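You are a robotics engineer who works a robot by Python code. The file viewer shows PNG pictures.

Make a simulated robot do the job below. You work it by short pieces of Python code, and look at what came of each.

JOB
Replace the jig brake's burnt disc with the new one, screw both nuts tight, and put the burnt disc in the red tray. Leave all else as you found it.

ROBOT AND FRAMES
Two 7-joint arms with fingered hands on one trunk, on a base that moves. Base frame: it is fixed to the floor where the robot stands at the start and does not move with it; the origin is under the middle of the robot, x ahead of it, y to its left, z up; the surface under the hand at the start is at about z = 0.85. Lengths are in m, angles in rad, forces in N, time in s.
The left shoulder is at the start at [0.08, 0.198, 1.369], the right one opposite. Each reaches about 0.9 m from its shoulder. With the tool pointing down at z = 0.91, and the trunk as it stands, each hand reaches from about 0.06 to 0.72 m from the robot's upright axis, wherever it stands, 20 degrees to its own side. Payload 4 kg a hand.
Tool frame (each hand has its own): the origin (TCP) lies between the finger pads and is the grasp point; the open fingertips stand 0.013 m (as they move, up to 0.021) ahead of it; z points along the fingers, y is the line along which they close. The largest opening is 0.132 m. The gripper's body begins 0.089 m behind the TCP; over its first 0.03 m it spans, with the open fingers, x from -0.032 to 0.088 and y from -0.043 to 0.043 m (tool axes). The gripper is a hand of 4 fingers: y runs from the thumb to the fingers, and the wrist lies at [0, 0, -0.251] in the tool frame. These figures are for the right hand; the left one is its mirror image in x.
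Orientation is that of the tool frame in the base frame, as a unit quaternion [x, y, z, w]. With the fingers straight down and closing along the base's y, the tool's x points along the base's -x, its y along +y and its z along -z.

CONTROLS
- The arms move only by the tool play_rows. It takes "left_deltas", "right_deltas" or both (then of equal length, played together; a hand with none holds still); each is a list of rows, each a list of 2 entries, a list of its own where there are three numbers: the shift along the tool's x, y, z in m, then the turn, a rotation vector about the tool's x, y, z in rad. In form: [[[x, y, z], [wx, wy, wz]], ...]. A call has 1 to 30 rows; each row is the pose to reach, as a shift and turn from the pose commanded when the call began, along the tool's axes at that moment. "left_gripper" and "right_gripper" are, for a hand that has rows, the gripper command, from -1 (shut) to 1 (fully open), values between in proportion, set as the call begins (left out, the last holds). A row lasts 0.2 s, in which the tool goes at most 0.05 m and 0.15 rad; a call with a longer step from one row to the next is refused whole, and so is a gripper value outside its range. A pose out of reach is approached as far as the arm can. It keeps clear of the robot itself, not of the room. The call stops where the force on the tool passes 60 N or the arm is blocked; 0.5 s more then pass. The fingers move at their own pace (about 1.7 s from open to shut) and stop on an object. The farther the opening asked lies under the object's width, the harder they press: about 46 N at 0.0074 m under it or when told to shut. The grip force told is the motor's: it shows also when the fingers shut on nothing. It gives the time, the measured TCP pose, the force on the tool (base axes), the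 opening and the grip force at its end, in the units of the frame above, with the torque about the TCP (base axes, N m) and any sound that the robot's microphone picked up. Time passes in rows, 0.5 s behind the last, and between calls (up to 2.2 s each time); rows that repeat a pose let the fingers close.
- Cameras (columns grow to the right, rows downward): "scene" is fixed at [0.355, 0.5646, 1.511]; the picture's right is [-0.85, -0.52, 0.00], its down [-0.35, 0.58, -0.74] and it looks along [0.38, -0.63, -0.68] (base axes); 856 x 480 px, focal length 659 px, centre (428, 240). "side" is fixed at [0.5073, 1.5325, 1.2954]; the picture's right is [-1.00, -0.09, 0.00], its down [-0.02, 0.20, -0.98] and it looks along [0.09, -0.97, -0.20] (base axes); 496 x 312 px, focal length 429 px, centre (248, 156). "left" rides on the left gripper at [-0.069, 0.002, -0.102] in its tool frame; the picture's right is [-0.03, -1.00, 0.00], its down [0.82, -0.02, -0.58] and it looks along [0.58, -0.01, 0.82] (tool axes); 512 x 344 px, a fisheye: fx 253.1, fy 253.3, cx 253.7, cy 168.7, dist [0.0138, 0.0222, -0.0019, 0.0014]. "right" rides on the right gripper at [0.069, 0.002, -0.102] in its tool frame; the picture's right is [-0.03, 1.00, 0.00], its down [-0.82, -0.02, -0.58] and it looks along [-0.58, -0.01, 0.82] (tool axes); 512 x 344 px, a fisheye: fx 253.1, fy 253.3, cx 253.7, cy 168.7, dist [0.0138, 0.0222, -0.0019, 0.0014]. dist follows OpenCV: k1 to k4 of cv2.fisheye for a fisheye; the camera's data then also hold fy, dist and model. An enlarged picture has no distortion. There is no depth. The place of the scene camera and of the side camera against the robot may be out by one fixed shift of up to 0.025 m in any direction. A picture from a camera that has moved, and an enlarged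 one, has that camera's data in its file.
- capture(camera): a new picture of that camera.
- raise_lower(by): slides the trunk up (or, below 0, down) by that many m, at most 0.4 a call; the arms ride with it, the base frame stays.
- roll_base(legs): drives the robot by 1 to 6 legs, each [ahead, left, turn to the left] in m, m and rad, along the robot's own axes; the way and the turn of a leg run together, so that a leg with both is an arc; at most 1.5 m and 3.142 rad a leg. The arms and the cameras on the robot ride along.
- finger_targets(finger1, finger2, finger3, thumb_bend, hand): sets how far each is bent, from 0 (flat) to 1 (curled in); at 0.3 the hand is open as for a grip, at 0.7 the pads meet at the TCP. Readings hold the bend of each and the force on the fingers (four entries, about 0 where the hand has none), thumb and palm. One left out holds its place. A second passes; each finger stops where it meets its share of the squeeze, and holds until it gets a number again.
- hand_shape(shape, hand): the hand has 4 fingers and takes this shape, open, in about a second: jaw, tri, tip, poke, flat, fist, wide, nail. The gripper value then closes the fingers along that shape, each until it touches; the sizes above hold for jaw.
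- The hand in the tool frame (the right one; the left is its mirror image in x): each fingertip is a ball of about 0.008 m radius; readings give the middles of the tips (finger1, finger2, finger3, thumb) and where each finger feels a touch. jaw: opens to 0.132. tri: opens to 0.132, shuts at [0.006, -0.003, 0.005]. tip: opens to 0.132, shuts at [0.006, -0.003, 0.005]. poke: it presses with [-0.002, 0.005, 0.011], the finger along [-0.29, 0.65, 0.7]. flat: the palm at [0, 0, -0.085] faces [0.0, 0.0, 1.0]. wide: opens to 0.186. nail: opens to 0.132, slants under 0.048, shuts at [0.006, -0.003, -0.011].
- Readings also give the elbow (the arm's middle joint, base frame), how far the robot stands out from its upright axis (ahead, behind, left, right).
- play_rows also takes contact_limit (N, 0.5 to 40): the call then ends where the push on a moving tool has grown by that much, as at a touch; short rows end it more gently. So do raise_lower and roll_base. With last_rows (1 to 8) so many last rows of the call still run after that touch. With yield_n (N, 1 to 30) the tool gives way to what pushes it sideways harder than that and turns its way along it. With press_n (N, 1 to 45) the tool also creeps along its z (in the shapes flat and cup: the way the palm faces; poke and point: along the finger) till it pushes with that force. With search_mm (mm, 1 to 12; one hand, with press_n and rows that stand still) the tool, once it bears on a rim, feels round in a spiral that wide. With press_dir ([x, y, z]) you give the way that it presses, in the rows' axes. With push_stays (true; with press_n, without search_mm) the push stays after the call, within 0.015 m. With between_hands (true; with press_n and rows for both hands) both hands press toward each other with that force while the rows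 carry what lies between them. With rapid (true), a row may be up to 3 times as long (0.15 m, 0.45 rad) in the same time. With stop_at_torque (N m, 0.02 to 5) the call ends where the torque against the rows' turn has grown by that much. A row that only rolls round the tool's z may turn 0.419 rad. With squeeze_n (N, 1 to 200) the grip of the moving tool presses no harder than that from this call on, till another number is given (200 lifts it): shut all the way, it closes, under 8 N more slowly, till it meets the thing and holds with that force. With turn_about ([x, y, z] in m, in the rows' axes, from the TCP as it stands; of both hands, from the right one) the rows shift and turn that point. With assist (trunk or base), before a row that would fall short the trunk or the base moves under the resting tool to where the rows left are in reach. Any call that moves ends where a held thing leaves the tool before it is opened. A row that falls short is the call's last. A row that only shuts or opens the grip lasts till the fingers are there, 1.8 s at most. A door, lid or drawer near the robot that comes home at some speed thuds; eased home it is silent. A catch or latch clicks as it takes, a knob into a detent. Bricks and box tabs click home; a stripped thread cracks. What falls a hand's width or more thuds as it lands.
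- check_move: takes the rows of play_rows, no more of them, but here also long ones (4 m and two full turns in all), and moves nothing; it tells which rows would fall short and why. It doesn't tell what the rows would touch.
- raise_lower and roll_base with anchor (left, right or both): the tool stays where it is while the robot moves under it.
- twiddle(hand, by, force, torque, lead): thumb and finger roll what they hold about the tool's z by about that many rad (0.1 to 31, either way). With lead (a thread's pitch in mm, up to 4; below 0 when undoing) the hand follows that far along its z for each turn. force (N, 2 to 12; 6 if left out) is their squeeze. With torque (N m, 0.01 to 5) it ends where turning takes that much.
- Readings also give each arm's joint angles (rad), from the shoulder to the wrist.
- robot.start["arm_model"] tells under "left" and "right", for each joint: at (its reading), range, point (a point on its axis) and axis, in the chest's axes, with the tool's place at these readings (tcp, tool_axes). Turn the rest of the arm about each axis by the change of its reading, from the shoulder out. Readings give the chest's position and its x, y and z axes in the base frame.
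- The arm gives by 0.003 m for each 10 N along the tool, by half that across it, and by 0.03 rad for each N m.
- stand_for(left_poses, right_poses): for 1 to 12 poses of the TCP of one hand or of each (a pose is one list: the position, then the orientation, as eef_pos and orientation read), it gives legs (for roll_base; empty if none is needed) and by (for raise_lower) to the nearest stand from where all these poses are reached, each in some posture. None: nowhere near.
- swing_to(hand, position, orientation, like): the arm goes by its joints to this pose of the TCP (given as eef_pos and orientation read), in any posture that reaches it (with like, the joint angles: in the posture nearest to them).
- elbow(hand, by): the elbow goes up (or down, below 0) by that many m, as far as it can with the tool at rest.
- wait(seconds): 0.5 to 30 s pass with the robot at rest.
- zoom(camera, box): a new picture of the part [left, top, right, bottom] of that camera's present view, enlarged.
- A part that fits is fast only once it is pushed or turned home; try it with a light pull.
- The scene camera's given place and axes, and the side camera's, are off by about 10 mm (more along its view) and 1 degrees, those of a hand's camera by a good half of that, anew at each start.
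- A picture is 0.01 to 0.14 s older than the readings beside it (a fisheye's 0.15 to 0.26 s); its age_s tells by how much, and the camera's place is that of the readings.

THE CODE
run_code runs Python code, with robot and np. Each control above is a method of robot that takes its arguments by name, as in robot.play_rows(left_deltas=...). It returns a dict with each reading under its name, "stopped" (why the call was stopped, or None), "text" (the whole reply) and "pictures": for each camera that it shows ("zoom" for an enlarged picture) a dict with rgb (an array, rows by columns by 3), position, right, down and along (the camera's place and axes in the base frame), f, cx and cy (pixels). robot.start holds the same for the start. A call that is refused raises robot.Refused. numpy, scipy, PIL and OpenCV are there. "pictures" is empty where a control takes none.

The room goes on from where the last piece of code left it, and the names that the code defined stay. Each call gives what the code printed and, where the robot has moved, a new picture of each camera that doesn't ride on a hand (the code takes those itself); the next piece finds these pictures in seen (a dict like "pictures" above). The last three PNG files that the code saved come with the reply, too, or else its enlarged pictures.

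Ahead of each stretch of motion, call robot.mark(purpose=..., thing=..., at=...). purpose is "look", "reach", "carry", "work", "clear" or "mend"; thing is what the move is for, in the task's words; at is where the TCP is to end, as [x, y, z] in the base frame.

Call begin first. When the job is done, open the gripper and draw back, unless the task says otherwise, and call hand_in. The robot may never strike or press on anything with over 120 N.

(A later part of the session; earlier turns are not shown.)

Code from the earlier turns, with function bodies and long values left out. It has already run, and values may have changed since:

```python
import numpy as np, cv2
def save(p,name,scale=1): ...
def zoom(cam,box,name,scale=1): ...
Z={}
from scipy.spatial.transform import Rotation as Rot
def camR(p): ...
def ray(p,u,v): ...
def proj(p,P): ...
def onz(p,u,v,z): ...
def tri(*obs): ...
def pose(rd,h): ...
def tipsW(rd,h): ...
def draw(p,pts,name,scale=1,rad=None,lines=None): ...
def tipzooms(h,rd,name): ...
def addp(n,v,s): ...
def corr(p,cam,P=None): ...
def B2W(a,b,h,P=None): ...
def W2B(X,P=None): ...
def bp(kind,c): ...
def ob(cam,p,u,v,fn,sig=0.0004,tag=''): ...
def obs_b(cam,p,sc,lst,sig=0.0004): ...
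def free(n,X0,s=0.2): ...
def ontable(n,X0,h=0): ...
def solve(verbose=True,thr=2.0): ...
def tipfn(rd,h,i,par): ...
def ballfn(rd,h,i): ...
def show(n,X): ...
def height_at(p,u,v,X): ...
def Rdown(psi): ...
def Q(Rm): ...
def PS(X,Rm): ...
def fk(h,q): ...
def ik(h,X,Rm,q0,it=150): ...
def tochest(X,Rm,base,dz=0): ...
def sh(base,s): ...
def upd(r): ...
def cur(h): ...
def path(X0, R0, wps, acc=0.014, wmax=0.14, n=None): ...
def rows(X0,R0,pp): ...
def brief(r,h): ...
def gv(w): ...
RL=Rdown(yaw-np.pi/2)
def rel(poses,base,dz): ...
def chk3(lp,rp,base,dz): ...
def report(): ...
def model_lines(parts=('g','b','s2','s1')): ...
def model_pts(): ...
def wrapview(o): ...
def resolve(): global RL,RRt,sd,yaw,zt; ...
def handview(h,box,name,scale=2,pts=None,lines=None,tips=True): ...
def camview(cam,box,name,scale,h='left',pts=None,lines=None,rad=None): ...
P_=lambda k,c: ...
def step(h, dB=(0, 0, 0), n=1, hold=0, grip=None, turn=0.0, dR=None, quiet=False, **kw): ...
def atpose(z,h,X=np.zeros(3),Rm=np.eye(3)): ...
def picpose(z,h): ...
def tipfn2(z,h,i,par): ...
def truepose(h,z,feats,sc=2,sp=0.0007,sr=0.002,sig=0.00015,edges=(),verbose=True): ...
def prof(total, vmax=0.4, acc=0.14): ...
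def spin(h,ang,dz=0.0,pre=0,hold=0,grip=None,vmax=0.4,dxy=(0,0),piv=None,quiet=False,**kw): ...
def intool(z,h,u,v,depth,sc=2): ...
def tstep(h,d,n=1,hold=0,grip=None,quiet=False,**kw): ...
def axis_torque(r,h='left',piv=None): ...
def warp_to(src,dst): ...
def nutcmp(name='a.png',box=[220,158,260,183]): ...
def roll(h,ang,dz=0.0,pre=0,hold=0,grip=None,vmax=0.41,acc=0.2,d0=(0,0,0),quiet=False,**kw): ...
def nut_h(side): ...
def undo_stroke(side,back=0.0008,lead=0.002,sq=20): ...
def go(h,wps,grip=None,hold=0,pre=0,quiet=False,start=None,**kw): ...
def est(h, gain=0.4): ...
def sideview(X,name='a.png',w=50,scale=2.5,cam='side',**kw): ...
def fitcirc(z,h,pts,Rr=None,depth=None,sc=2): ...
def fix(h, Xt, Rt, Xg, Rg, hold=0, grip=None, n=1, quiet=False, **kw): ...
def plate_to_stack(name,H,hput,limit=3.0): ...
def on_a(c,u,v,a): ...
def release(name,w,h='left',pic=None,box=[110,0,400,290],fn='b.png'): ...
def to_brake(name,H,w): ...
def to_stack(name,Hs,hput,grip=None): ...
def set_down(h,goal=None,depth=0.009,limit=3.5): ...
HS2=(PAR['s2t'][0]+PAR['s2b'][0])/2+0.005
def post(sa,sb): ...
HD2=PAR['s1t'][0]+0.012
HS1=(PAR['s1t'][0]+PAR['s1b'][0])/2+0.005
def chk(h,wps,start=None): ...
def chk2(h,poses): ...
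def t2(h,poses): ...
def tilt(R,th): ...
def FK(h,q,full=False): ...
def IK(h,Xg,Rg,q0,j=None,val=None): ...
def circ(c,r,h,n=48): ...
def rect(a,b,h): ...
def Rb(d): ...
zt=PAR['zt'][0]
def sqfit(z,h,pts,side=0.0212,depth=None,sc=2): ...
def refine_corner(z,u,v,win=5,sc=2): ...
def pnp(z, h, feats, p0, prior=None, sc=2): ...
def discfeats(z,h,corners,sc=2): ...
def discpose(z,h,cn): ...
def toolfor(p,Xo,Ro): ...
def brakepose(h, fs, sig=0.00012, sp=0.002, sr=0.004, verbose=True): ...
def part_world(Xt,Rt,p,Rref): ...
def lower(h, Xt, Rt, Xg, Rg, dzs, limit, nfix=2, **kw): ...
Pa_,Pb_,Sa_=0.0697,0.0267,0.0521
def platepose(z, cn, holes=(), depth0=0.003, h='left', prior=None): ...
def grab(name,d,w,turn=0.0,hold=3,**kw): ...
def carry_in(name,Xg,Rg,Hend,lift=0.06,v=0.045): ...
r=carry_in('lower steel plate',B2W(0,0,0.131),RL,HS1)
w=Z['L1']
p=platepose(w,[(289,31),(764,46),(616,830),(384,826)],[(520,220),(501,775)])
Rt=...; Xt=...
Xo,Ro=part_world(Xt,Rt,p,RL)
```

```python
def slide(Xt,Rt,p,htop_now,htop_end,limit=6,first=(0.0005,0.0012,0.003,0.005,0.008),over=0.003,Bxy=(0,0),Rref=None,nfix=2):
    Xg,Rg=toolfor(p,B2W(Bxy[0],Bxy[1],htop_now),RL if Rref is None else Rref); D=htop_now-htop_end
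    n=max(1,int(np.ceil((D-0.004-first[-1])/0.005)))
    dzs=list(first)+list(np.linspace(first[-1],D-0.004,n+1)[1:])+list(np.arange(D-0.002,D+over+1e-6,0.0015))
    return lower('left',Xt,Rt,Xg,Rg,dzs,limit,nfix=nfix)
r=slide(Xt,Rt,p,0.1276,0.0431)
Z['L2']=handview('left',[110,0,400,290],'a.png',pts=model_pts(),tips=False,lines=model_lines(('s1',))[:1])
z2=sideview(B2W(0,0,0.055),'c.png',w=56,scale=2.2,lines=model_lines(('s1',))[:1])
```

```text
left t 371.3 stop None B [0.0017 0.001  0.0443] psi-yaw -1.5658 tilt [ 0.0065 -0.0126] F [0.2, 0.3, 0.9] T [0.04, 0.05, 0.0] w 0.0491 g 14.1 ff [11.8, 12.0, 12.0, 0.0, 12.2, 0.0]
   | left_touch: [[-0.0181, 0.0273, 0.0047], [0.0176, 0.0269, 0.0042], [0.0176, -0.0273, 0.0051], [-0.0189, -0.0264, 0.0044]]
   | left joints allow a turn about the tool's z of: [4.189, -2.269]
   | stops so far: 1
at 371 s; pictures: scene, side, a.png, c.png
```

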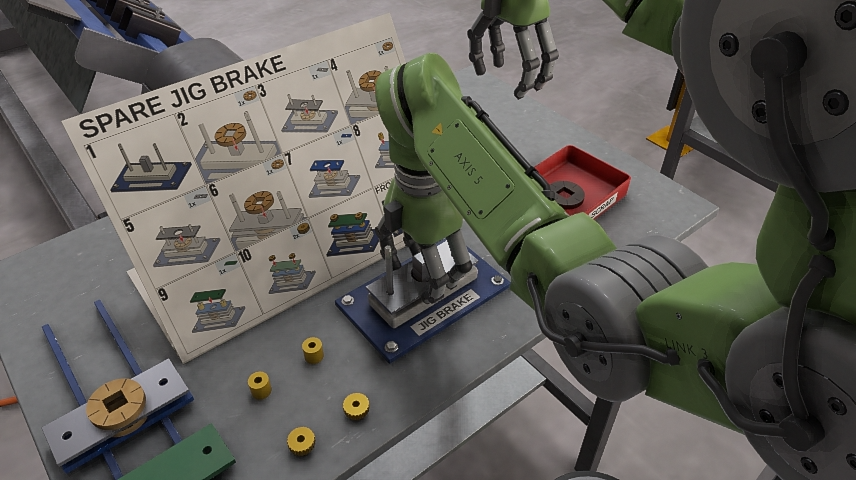

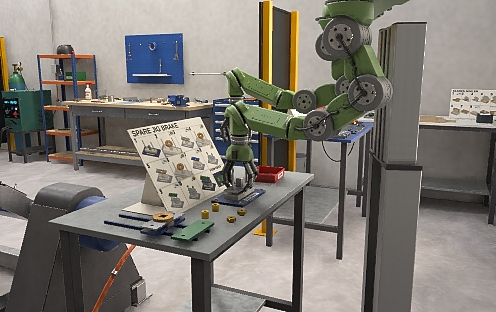

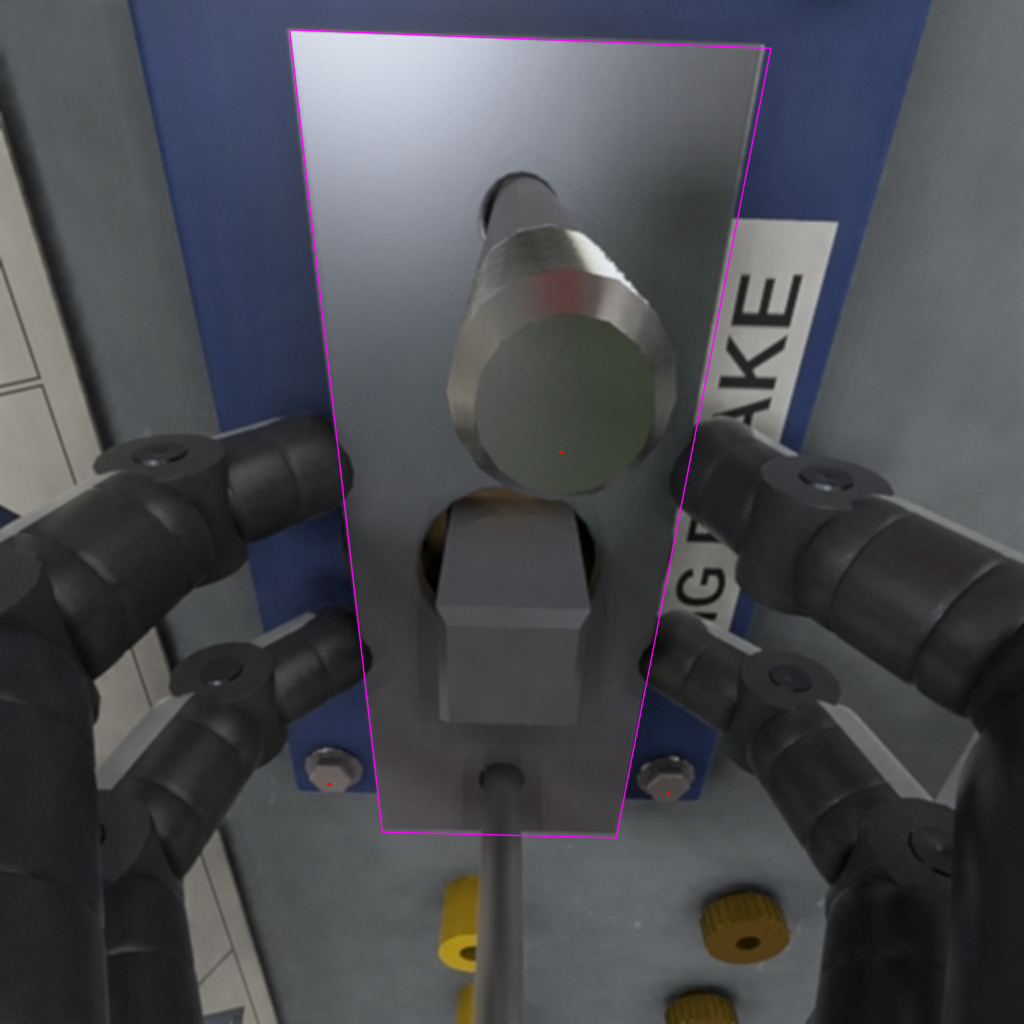

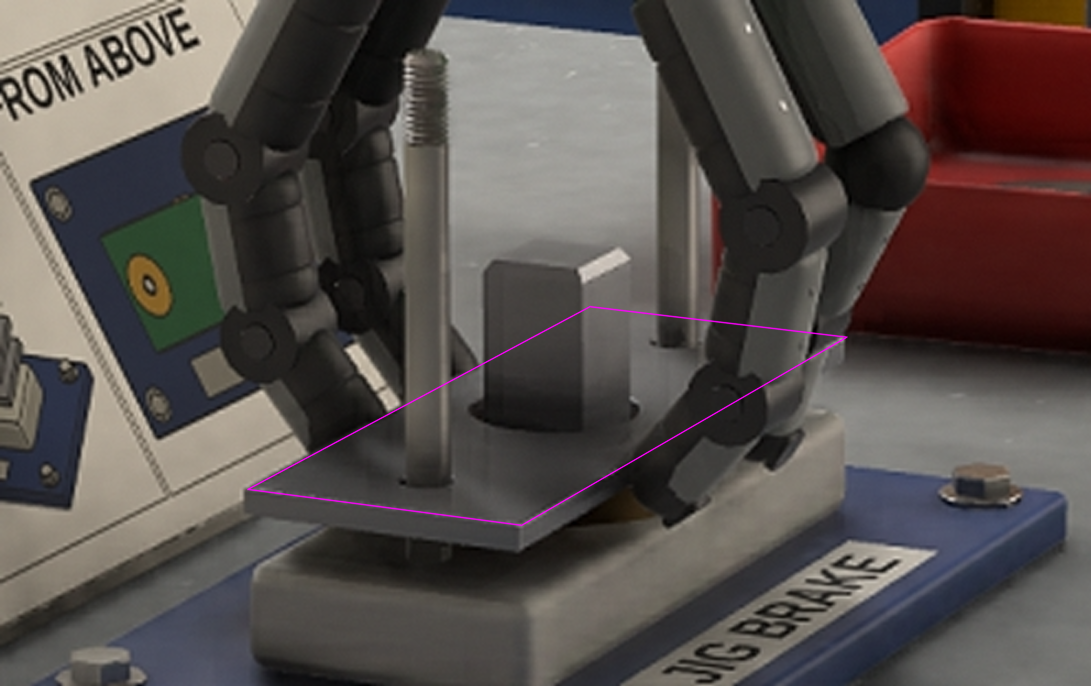

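```python
def fetch(prev,name,Bt,w,Rt_=None,wopen=None,pre=2,B0=None,mid=True):
    Rt_=RL if Rt_ is None else Rt_
    X0,R0=cur('left'); Bc=W2B(X0) if B0 is None else B0
    robot.mark(purpose='clear',thing=prev,at=list(map(float,B2W(Bc[0],Bc[1],0.155))))
    r=tstep('left',[0,0,0],hold=0,grip=gv(wopen or w),quiet=True)
    robot.mark(purpose='reach',thing=name,at=list(map(float,B2W(*Bt))))
    wps=[(B2W(Bc[0],Bc[1],0.156),RL,0.022,0.015)]
    if mid: wps+=[(B2W(min(0.24,Bt[0]-0.06),0.4*Bt[1],0.152),Rt_,0.045,0.06)]
    wps+=[(B2W(Bt[0],Bt[1],Bt[2]+0.06),Rt_,0.04,0.025),(B2W(*Bt),Rt_,0.016,0)]
    return go('left',wps,hold=3,grip=gv(w) if wopen else None)
r=fetch('lower steel plate','middle disc',(0.3725,0.0617,0.0445),0.067)
Z['L3']=handview('left',[185,75,325,215],'a.png',pts=[])
```

```text
left t 378.2 stop None B [0.37   0.0622 0.0457] psi-yaw -1.5686 tilt [ 0.0023 -0.0033] F [0.0, -0.3, -0.2] T [0.01, 0.0, -0.03] w 0.0659 g 0.0 ff [0.0, 0.0, 0.1, 0.1, 0.1, 0.0]
   | left joints allow a turn about the tool's z of: [3.142, -2.967]
   | stops so far: 1
at 378 s; pictures: scene, side, a.png
```

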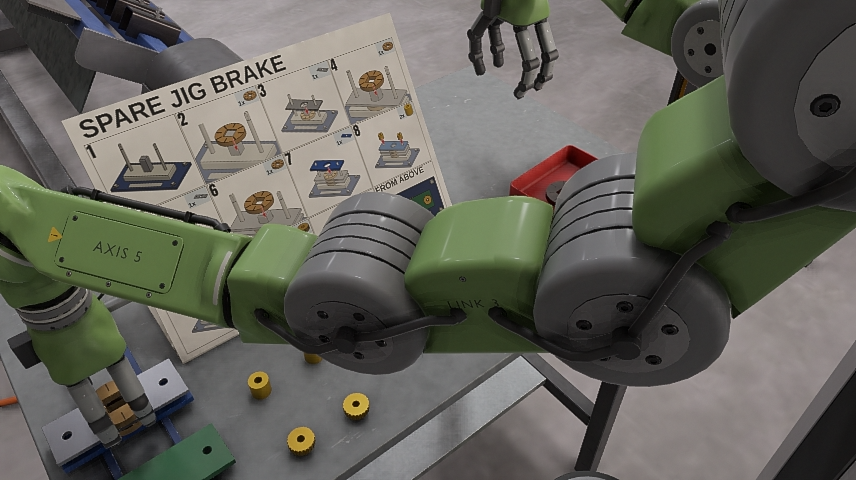

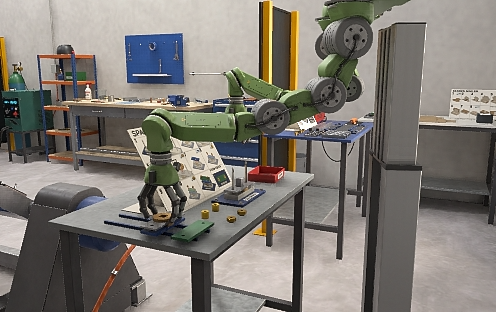

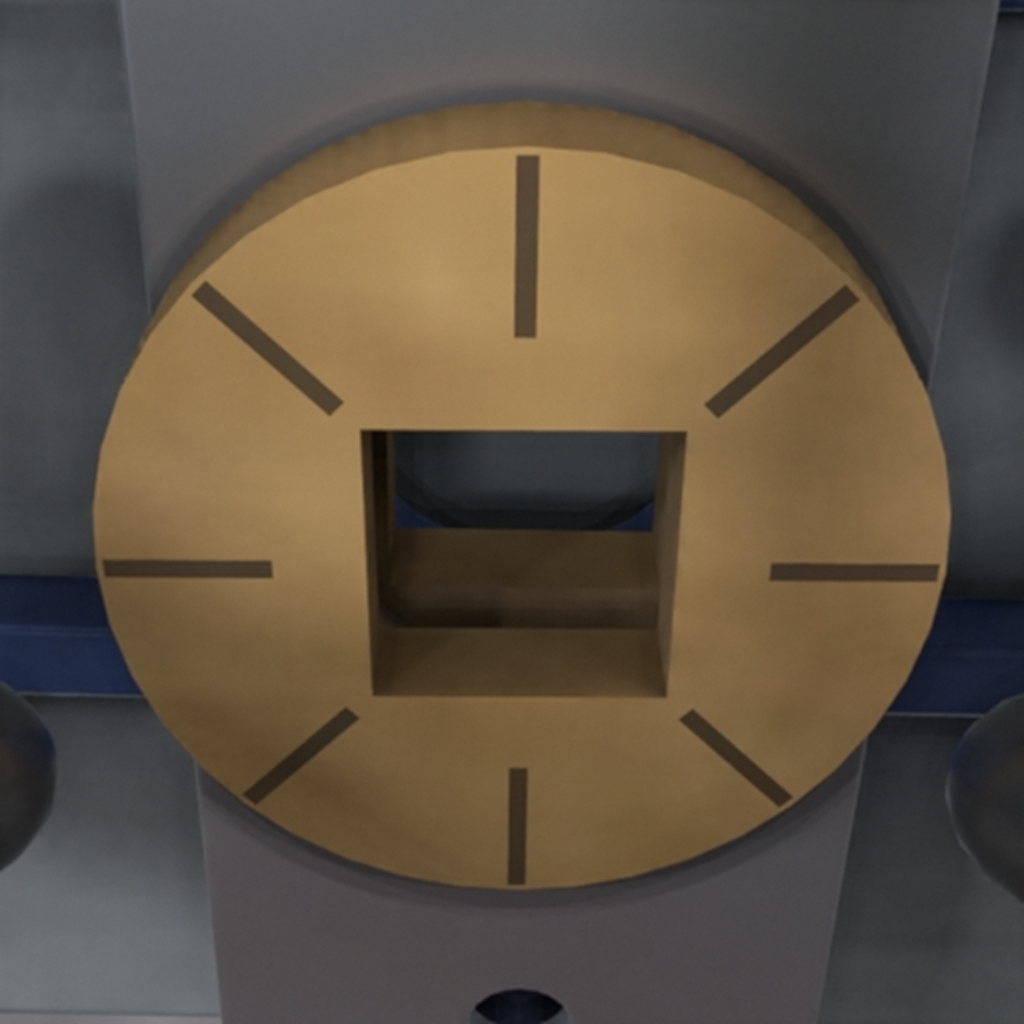

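```python
cn=[(360,430),(687,433),(666,697),(373,695)]
print(sqfit(Z['L3'],'left',cn)); pd,sd,res=discpose(Z['L3'],'left',cn); print(pd,res)
```

```text
(array([ 0.0004, -0.0004,  0.0054, -0.0163]), np.float64(7.720625136823506e-05))
[ 0.0003 -0.0004  0.0052  0.0035  0.0039 -0.0188] 0.011569285520429684
at 378 s; pictures: none, as the robot has not moved
```

```python
r=grab('middle disc',[0.0003,-0.0003,0.0028],0.040,turn=-0.017)
assert min(r['left_finger forces'][i] for i in (0,1,2,4))>6
Z['L4']=handview('left',[185,75,325,215],'b.png',pts=[])
r=carry_in('middle disc',B2W(0,0,0.0724+0.0095+0.0025+0.004),RL,HD2)
Z['L5']=handview('left',[185,75,325,215],'a.png',pts=[post(i,j) for i in (-1,1) for j in (-1,1)],tips=False)
Z['L5w']=handview('left',[110,0,400,290],'c.png',pts=model_pts(),tips=False)
```

```text
left t 379.5 stop None B [0.3713 0.0622 0.0431] psi-yaw -1.553 tilt [-0.0005 -0.0028] F [-1.4, 1.4, 2.7] T [0.03, 0.05, 0.02] w 0.0446 g 10.1 ff [6.1, 5.8, 7.4, 0.0, 6.3, 0.1]
   | left_touch: [[-0.0152, 0.0238, 0.0051], [0.0151, 0.0239, 0.0051], [0.0162, -0.025, 0.0066], [-0.0156, -0.0252, 0.005]]
   | left joints allow a turn about the tool's z of: [3.142, -2.967]
   | stops so far: 1
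Traceback (most recent call last):
  File "code115", line 2, in <module>
    assert min(r['left_finger forces'][i] for i in (0,1,2,4))>6
           ^^^^^^^^^^^^^^^^^^^^^^^^^^^^^^^^^^^^^^^^^^^^^^^^^^^^
AssertionError
at 379 s; pictures: scene, side
```

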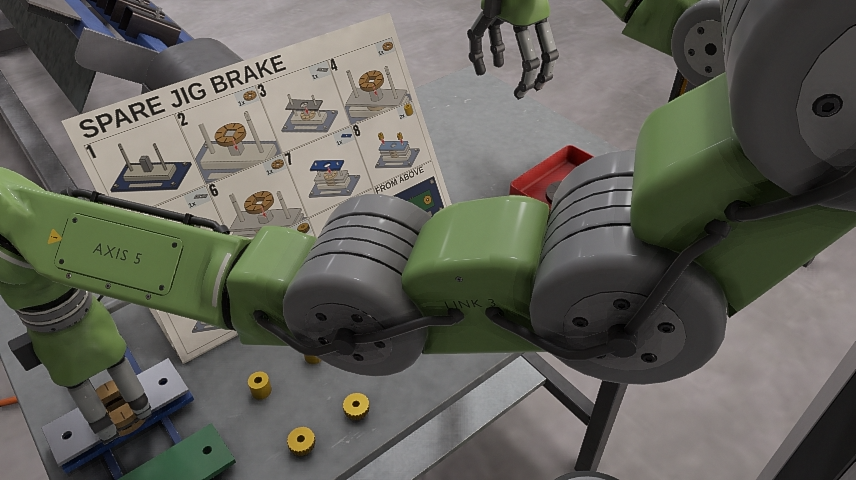

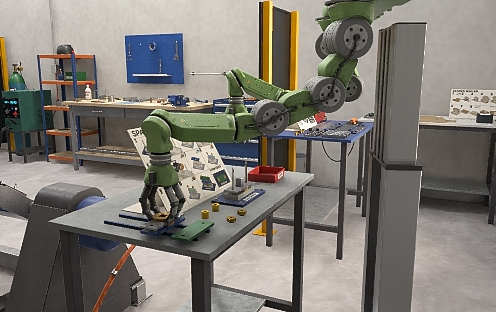

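```python
Z['L4']=handview('left',[185,75,325,215],'b.png',pts=[])
def autocorners(z,h,p0):
    c=atpose(z,h); Rm=Rot.from_rotvec(p0[3:]).as_matrix()
    return [tuple(refine_corner(z,*(proj(c,p0[:3]+Rm@[i*0.0106,j*0.0106,0])[0]*2),win=8)) for i,j in [(-1,1),(-1,-1),(1,-1),(1,1)]]
cn=autocorners(Z['L4'],'left',np.array([0,0,0.0025,0,0,0])); print(np.round(cn)); print(sqfit(Z['L4'],'left',cn)); pd,sd,res=discpose(Z['L4'],'left',cn); print(pd,res)
```

```text
[[359. 456.]
 [692. 460.]
 [667. 730.]
 [367. 726.]]
(array([ 0.0004, -0.0003,  0.0017, -0.0074]), np.float64(7.281979858828232e-05))
[ 0.0007 -0.0004  0.002  -0.0037  0.0138 -0.0065] 0.021900807040703407
at 379 s; pictures: b.png
```

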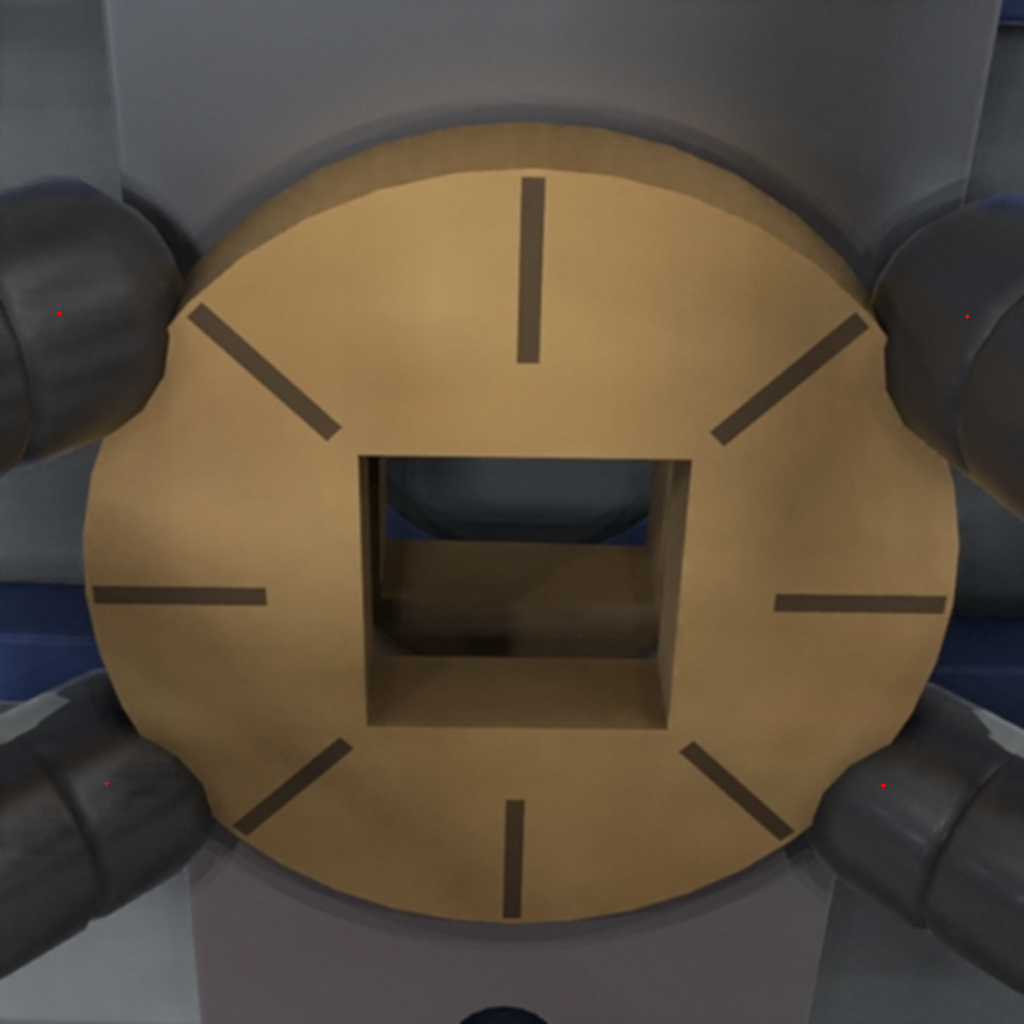

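```python
pd0=pd.copy(); pd0[3:5]*=0.5
Xg,Rg=toolfor(pd0,B2W(0,0,0.0724+0.0095+0.004),RL)
r=carry_in('middle disc',Xg,Rg,HD2)
Z['L5']=handview('left',[185,75,325,215],'a.png',pts=[post(i,j) for i in (-1,1) for j in (-1,1)],tips=False)
Z['L5w']=handview('left',[110,0,400,290],'c.png',pts=model_pts(),tips=False)
cn=autocorners(Z['L5'],'left',pd); print(np.round(cn)); pd,sd,res=discpose(Z['L5'],'left',cn); print(pd,res)
```

```text
left t 385.5 stop None B [0.0007 0.0002 0.0848] psi-yaw -1.5714 tilt [-0.0026 -0.0067] F [0.0, -1.0, -0.7] T [0.01, 0.04, 0.01] w 0.0426 g 15.6 ff [14.7, 14.3, 13.9, 0.0, 14.0, 0.0]
   | left_touch: [[-0.0157, 0.0245, 0.0048], [0.016, 0.0231, 0.0042], [0.0155, -0.0232, 0.0034], [-0.0163, -0.0242, 0.004]]
   | left joints allow a turn about the tool's z of: [4.363, -2.094]
   | stops so far: 1
[[351. 455.]
 [685. 459.]
 [662. 729.]
 [361. 725.]]
[ 0.0004  0.0001  0.0017 -0.0046  0.0054 -0.0076] 0.021174931371666095
at 386 s; pictures: scene, side, a.png, c.png
```

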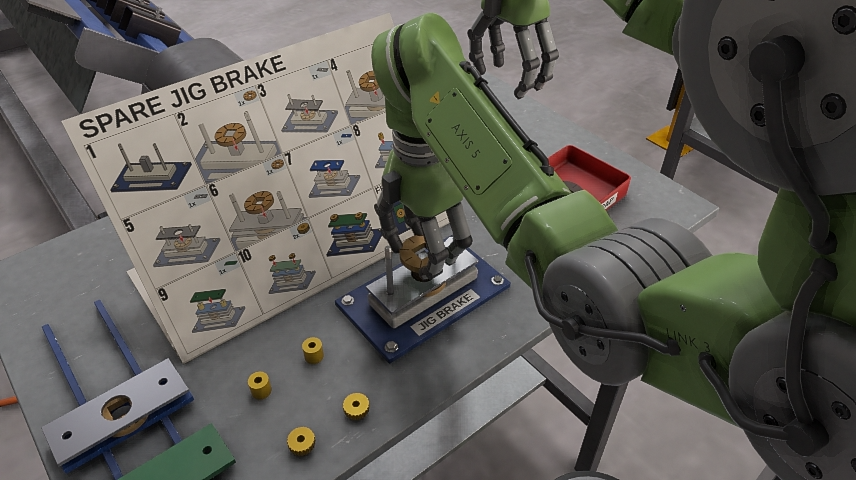

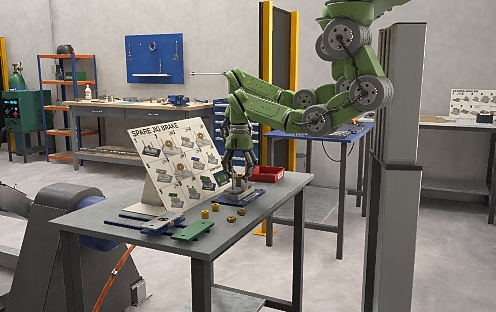

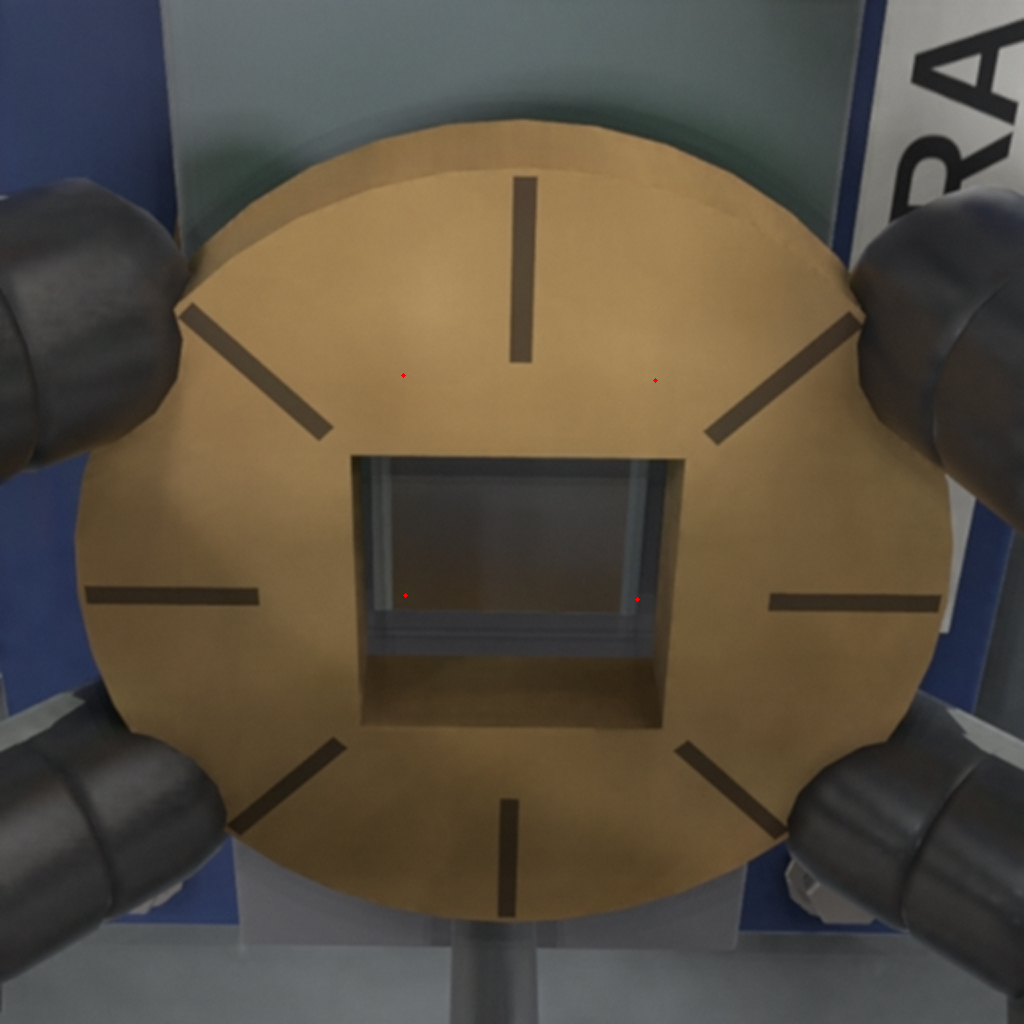

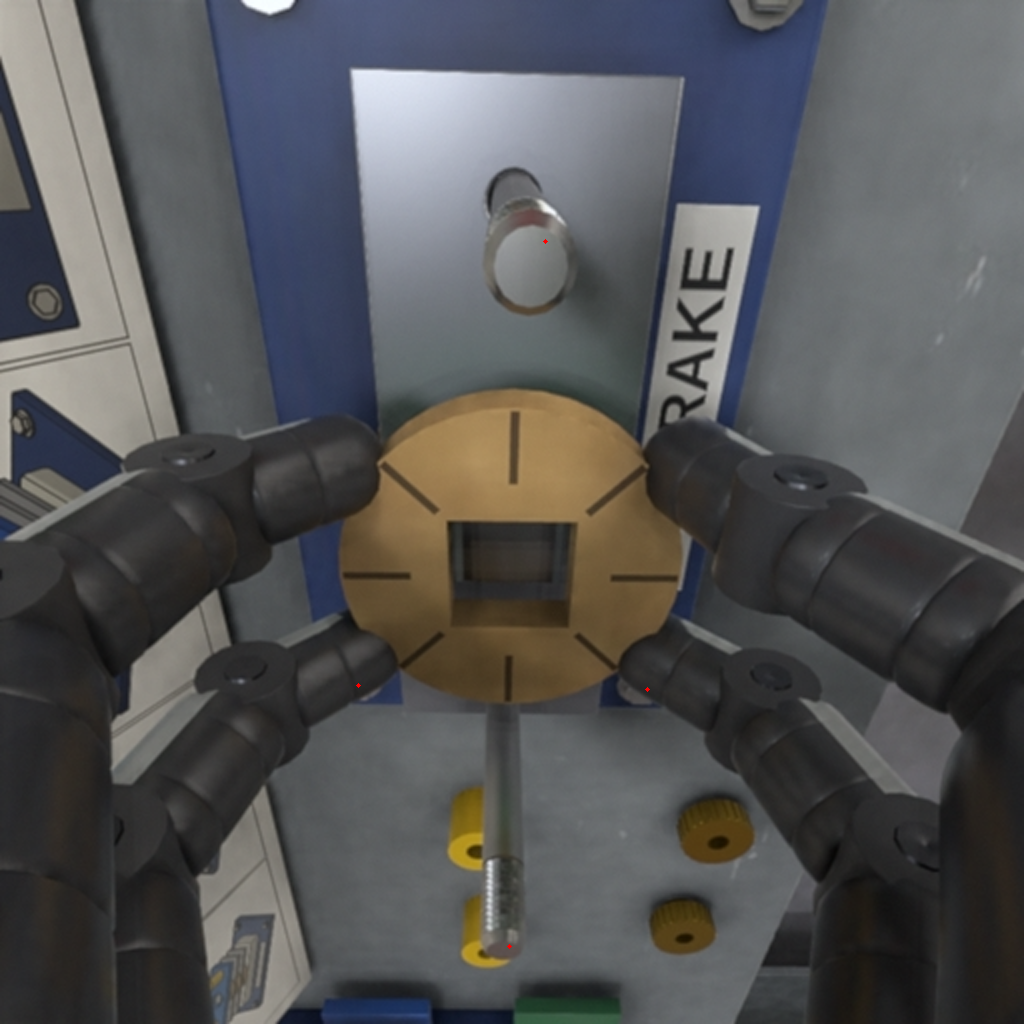

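```python
w=Z['L5w']; n=Z['L5']
Xt,Rt=brakepose('left',[(w,P_('stud','R'),531,266),(w,P_('stud','L'),503,950),(n,post(1,1),391,610),(n,post(1,-1),621,614)],sp=0.001,sr=0.003)
Xo,Ro=part_world(Xt,Rt,pd,RL); ht=W2B(Xo)[2]
assert np.abs(W2B(Xo)[:2]).max()<0.003 and ht>0.0822
r=slide(Xt,Rt,pd,ht,0.0527,first=(0.0,0.0005,0.002,0.0035,0.005,0.008))
Z['L6']=handview('left',[110,0,400,290],'a.png',pts=model_pts(),tips=False)
z2=sideview(B2W(0,0,0.06),'c.png',w=46,scale=2.2,lines=[circ((0,0),0.029,0.0527)])
```

```text
corr [-0.6952 -0.1018  0.1988  1.9418 -0.229  -0.6957] res mm [0.07 0.05 0.05 0.06]
part B [ 0.0008 -0.0003  0.0833] rot err (tool axes) [-0.0039  0.0001 -0.0063]
left t 388.9 stop stopped in row 14 (left hand): the force on the tool changed by as much as was asked; the commanded pose now lies on the row's line, as far along as the tool got B [-0.0006  0.0008  0.0568] psi-yaw -1.5814 tilt [-0.0061 -0.0018] F [0.1, 0.8, -0.9] T [0.01, 0.02, -0.02] w 0.0426 g 16.3 ff [15.3, 15.3, 15.4, 0.0, 14.7, 0.0]
   | left_touch: [[-0.0154, 0.0238, 0.0033], [0.016, 0.0248, 0.004], [0.0162, -0.0248, 0.0046], [-0.016, -0.0241, 0.0037]]
   | left joints allow a turn about the tool's z of: [4.189, -2.094]
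   | stops so far: 1
   | stopped in row 14 (left hand): the force on the tool changed by as much as was asked; the commanded pose now lies on the row's line, as far along as the tool got
at 389 s; pictures: scene, side, a.png, c.png
```

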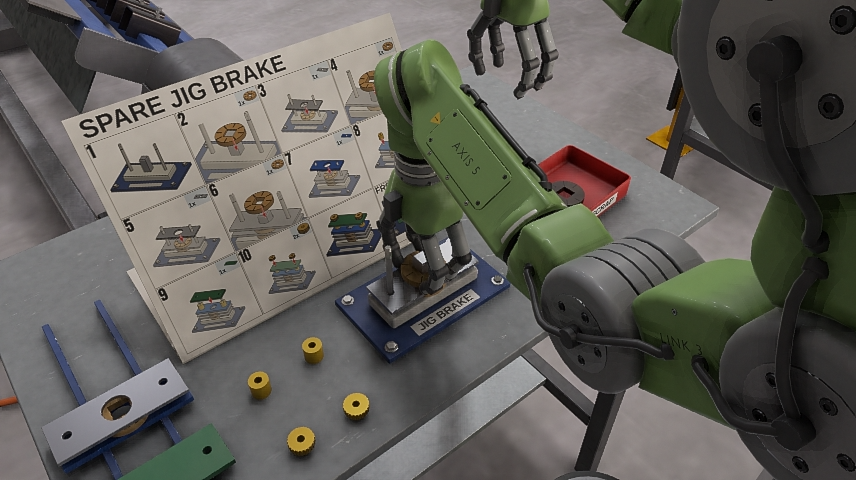

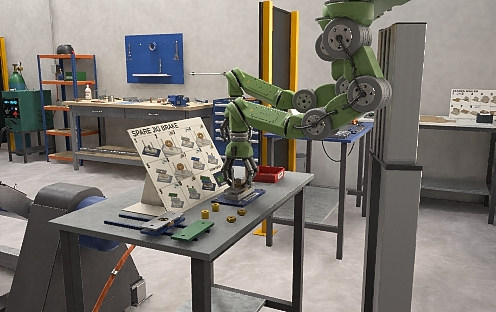

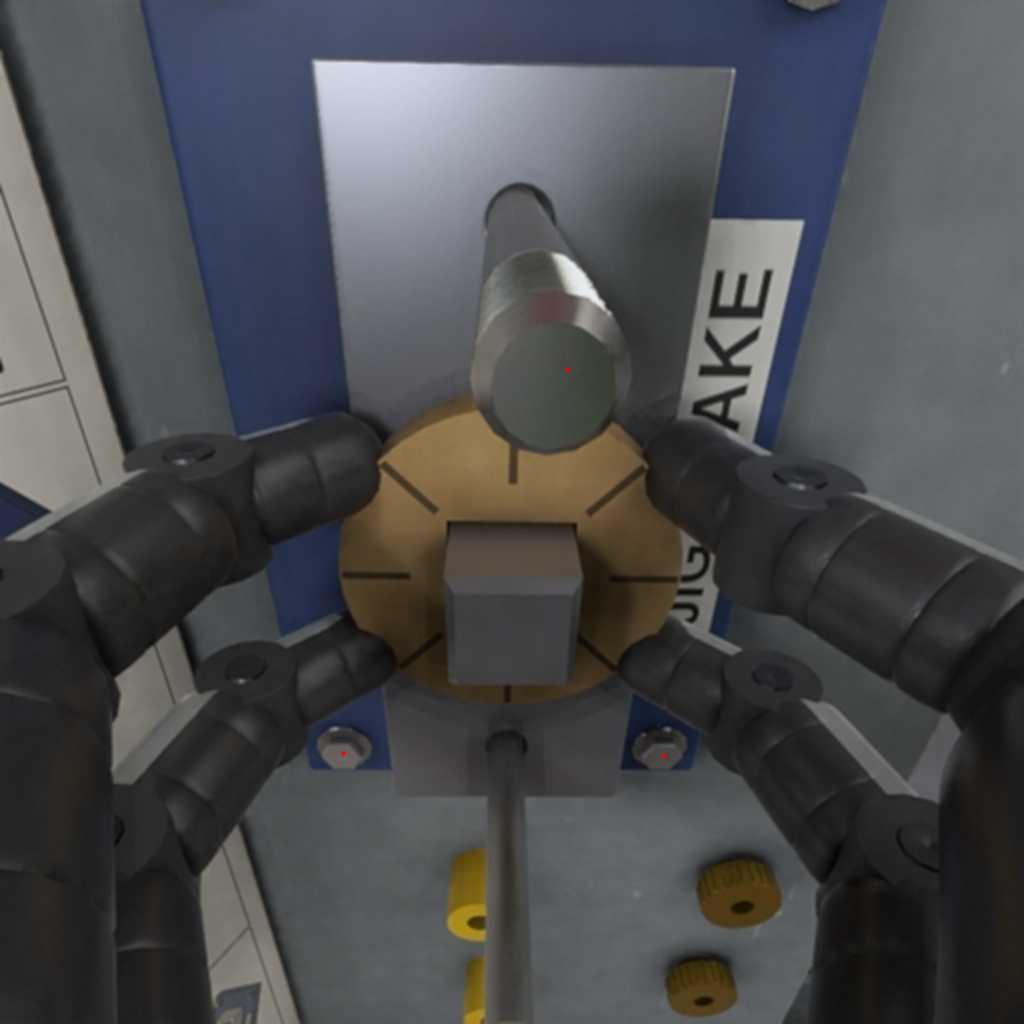

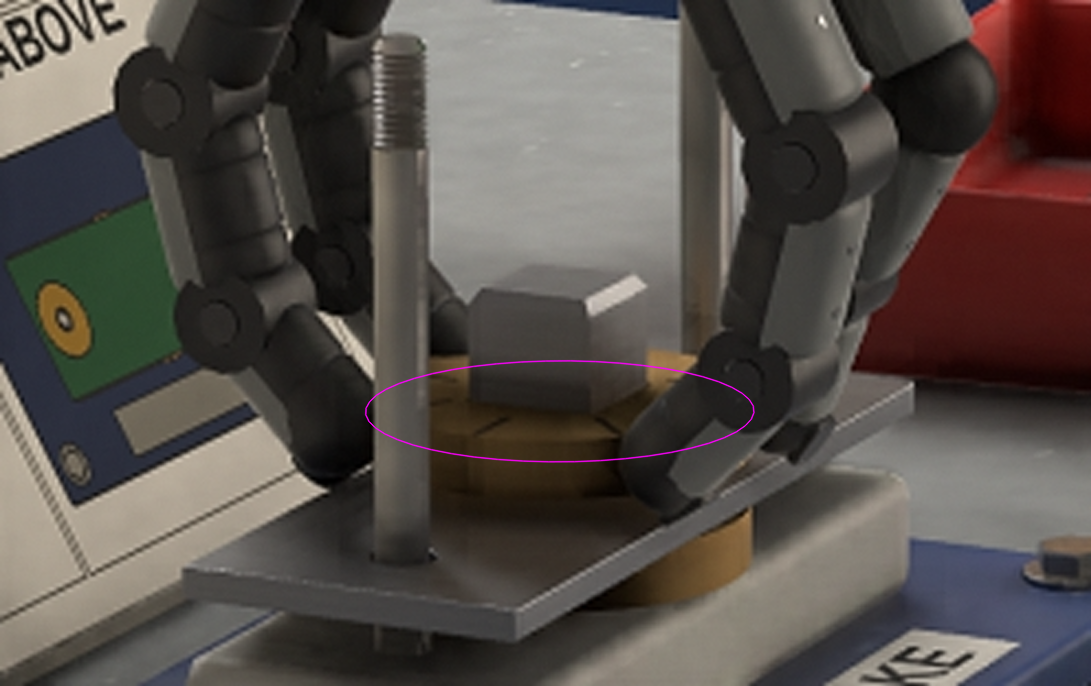

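```python
r=fetch('middle disc','upper steel plate',(0.3745,0.0605,0.0345),0.067)
Z['L7']=handview('left',[110,0,400,290],'a.png',pts=[])
z2=sideview(B2W(0,0,0.06),'c.png',w=46,scale=2.2,lines=[circ((0,0),0.029,0.0527)])
```

```text
left t 395.4 stop None B [0.3758 0.0608 0.0338] psi-yaw -1.5714 tilt [-0.0033 -0.0023] F [-0.1, 0.1, -0.3] T [-0.02, 0.0, -0.02] w 0.0669 g 0.0 ff [0.1, 0.0, 0.1, 0.0, 0.1, 0.1]
   | left joints allow a turn about the tool's z of: [2.967, -3.142]
   | stops so far: 1
at 395 s; pictures: scene, side, a.png, c.png
```

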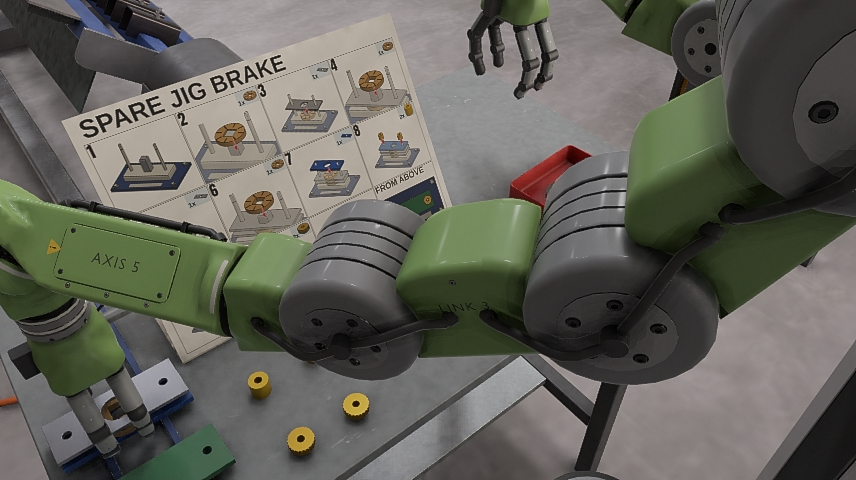

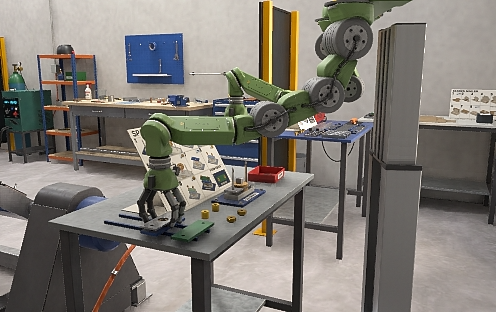

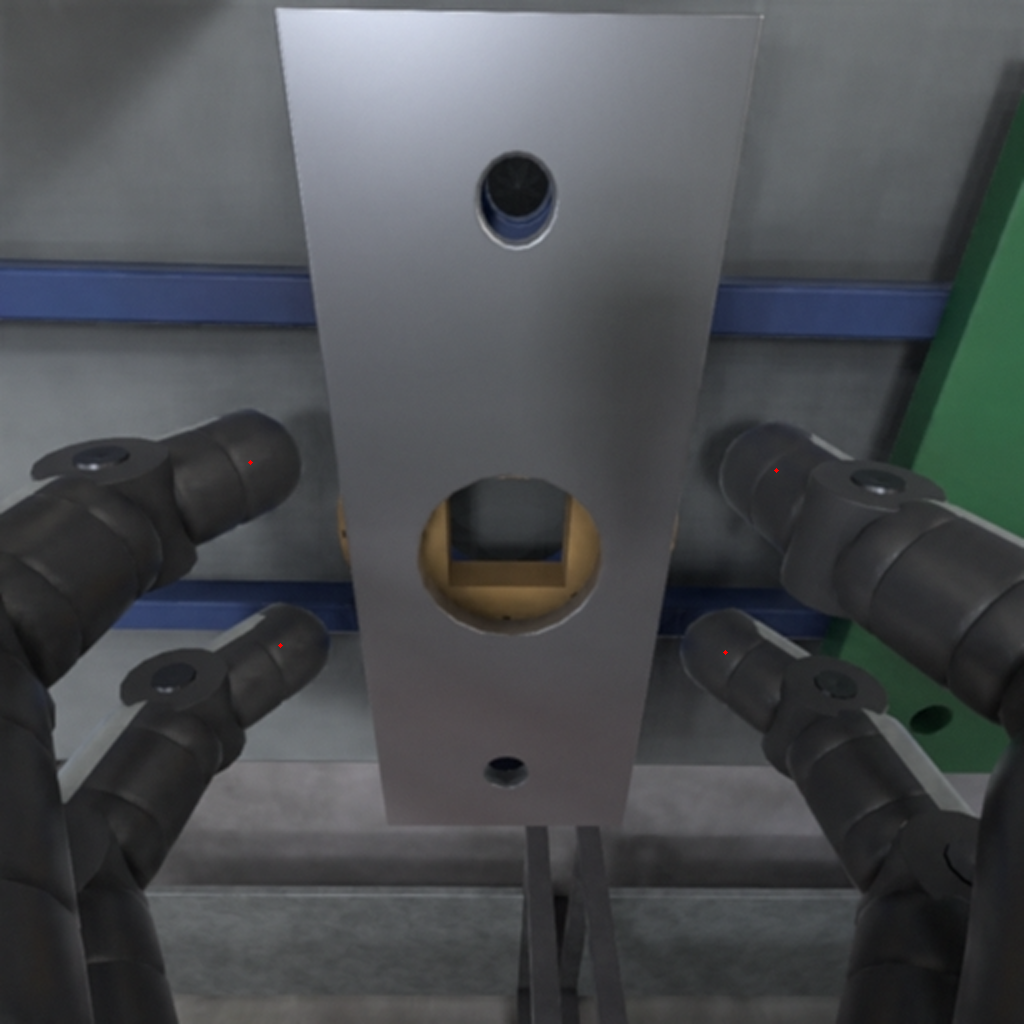

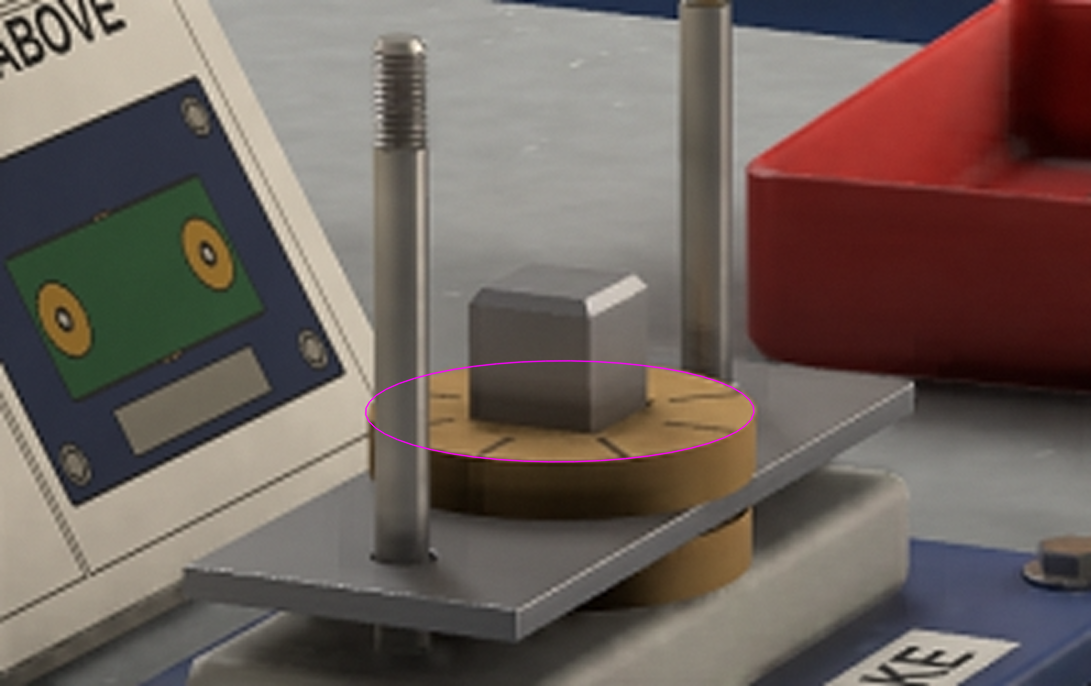

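```python
p=platepose(Z['L7'],[(276,9),(764,15),(624,826),(388,825)],[(516,200),(506,771)])
assert np.abs(p[:2]).max()<0.005 and abs(p[2]-0.0028)<0.003
r=grab('upper steel plate',[p[0],p[1],p[2]-0.0026],0.047,turn=p[5])
assert min(r['left_finger forces'][i] for i in (0,1,2,4))>5
r=carry_in('upper steel plate',B2W(0.0005,0,0.1315),RL,HS2)
Z['L8']=handview('left',[110,0,400,290],'a.png',pts=model_pts(),tips=False)
z2=sideview(B2W(0,0,0.115),'c.png',w=56,scale=2.2)
```

```text
part in tool [-0.0025  0.0002  0.0021  0.0033  0.0075 -0.0147] res mm 0.25
left t 397.3 stop None B [0.3737 0.0611 0.0327] psi-yaw -1.5614 tilt [-0.006  -0.0019] F [-0.5, 0.3, 0.3] T [0.04, 0.0, 0.05] w 0.0493 g 14.4 ff [13.0, 13.0, 12.7, 0.0, 13.4, 0.0]
   | left_touch: [[-0.0179, 0.0268, 0.0051], [0.0183, 0.0269, 0.0051], [0.018, -0.0264, 0.0058], [-0.0179, -0.0273, 0.0049]]
   | left joints allow a turn about the tool's z of: [2.967, -2.967]
   | stops so far: 1
left t 402.6 stop None B [0.0002 0.0005 0.1322] psi-yaw -1.5686 tilt [0.0037 0.0051] F [0.7, 0.2, -1.7] T [0.0, -0.04, 0.0] w 0.0492 g 13.8 ff [12.3, 12.3, 12.0, 0.0, 12.5, 0.0]
   | left_touch: [[-0.0175, 0.0263, 0.0046], [0.0172, 0.0267, 0.0046], [0.0181, -0.0273, 0.0051], [-0.0181, -0.0268, 0.0047]]
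   | left joints allow a turn about the tool's z of: [4.363, -1.92]
   | stops so far: 1
at 403 s; pictures: scene, side, a.png, c.png
```

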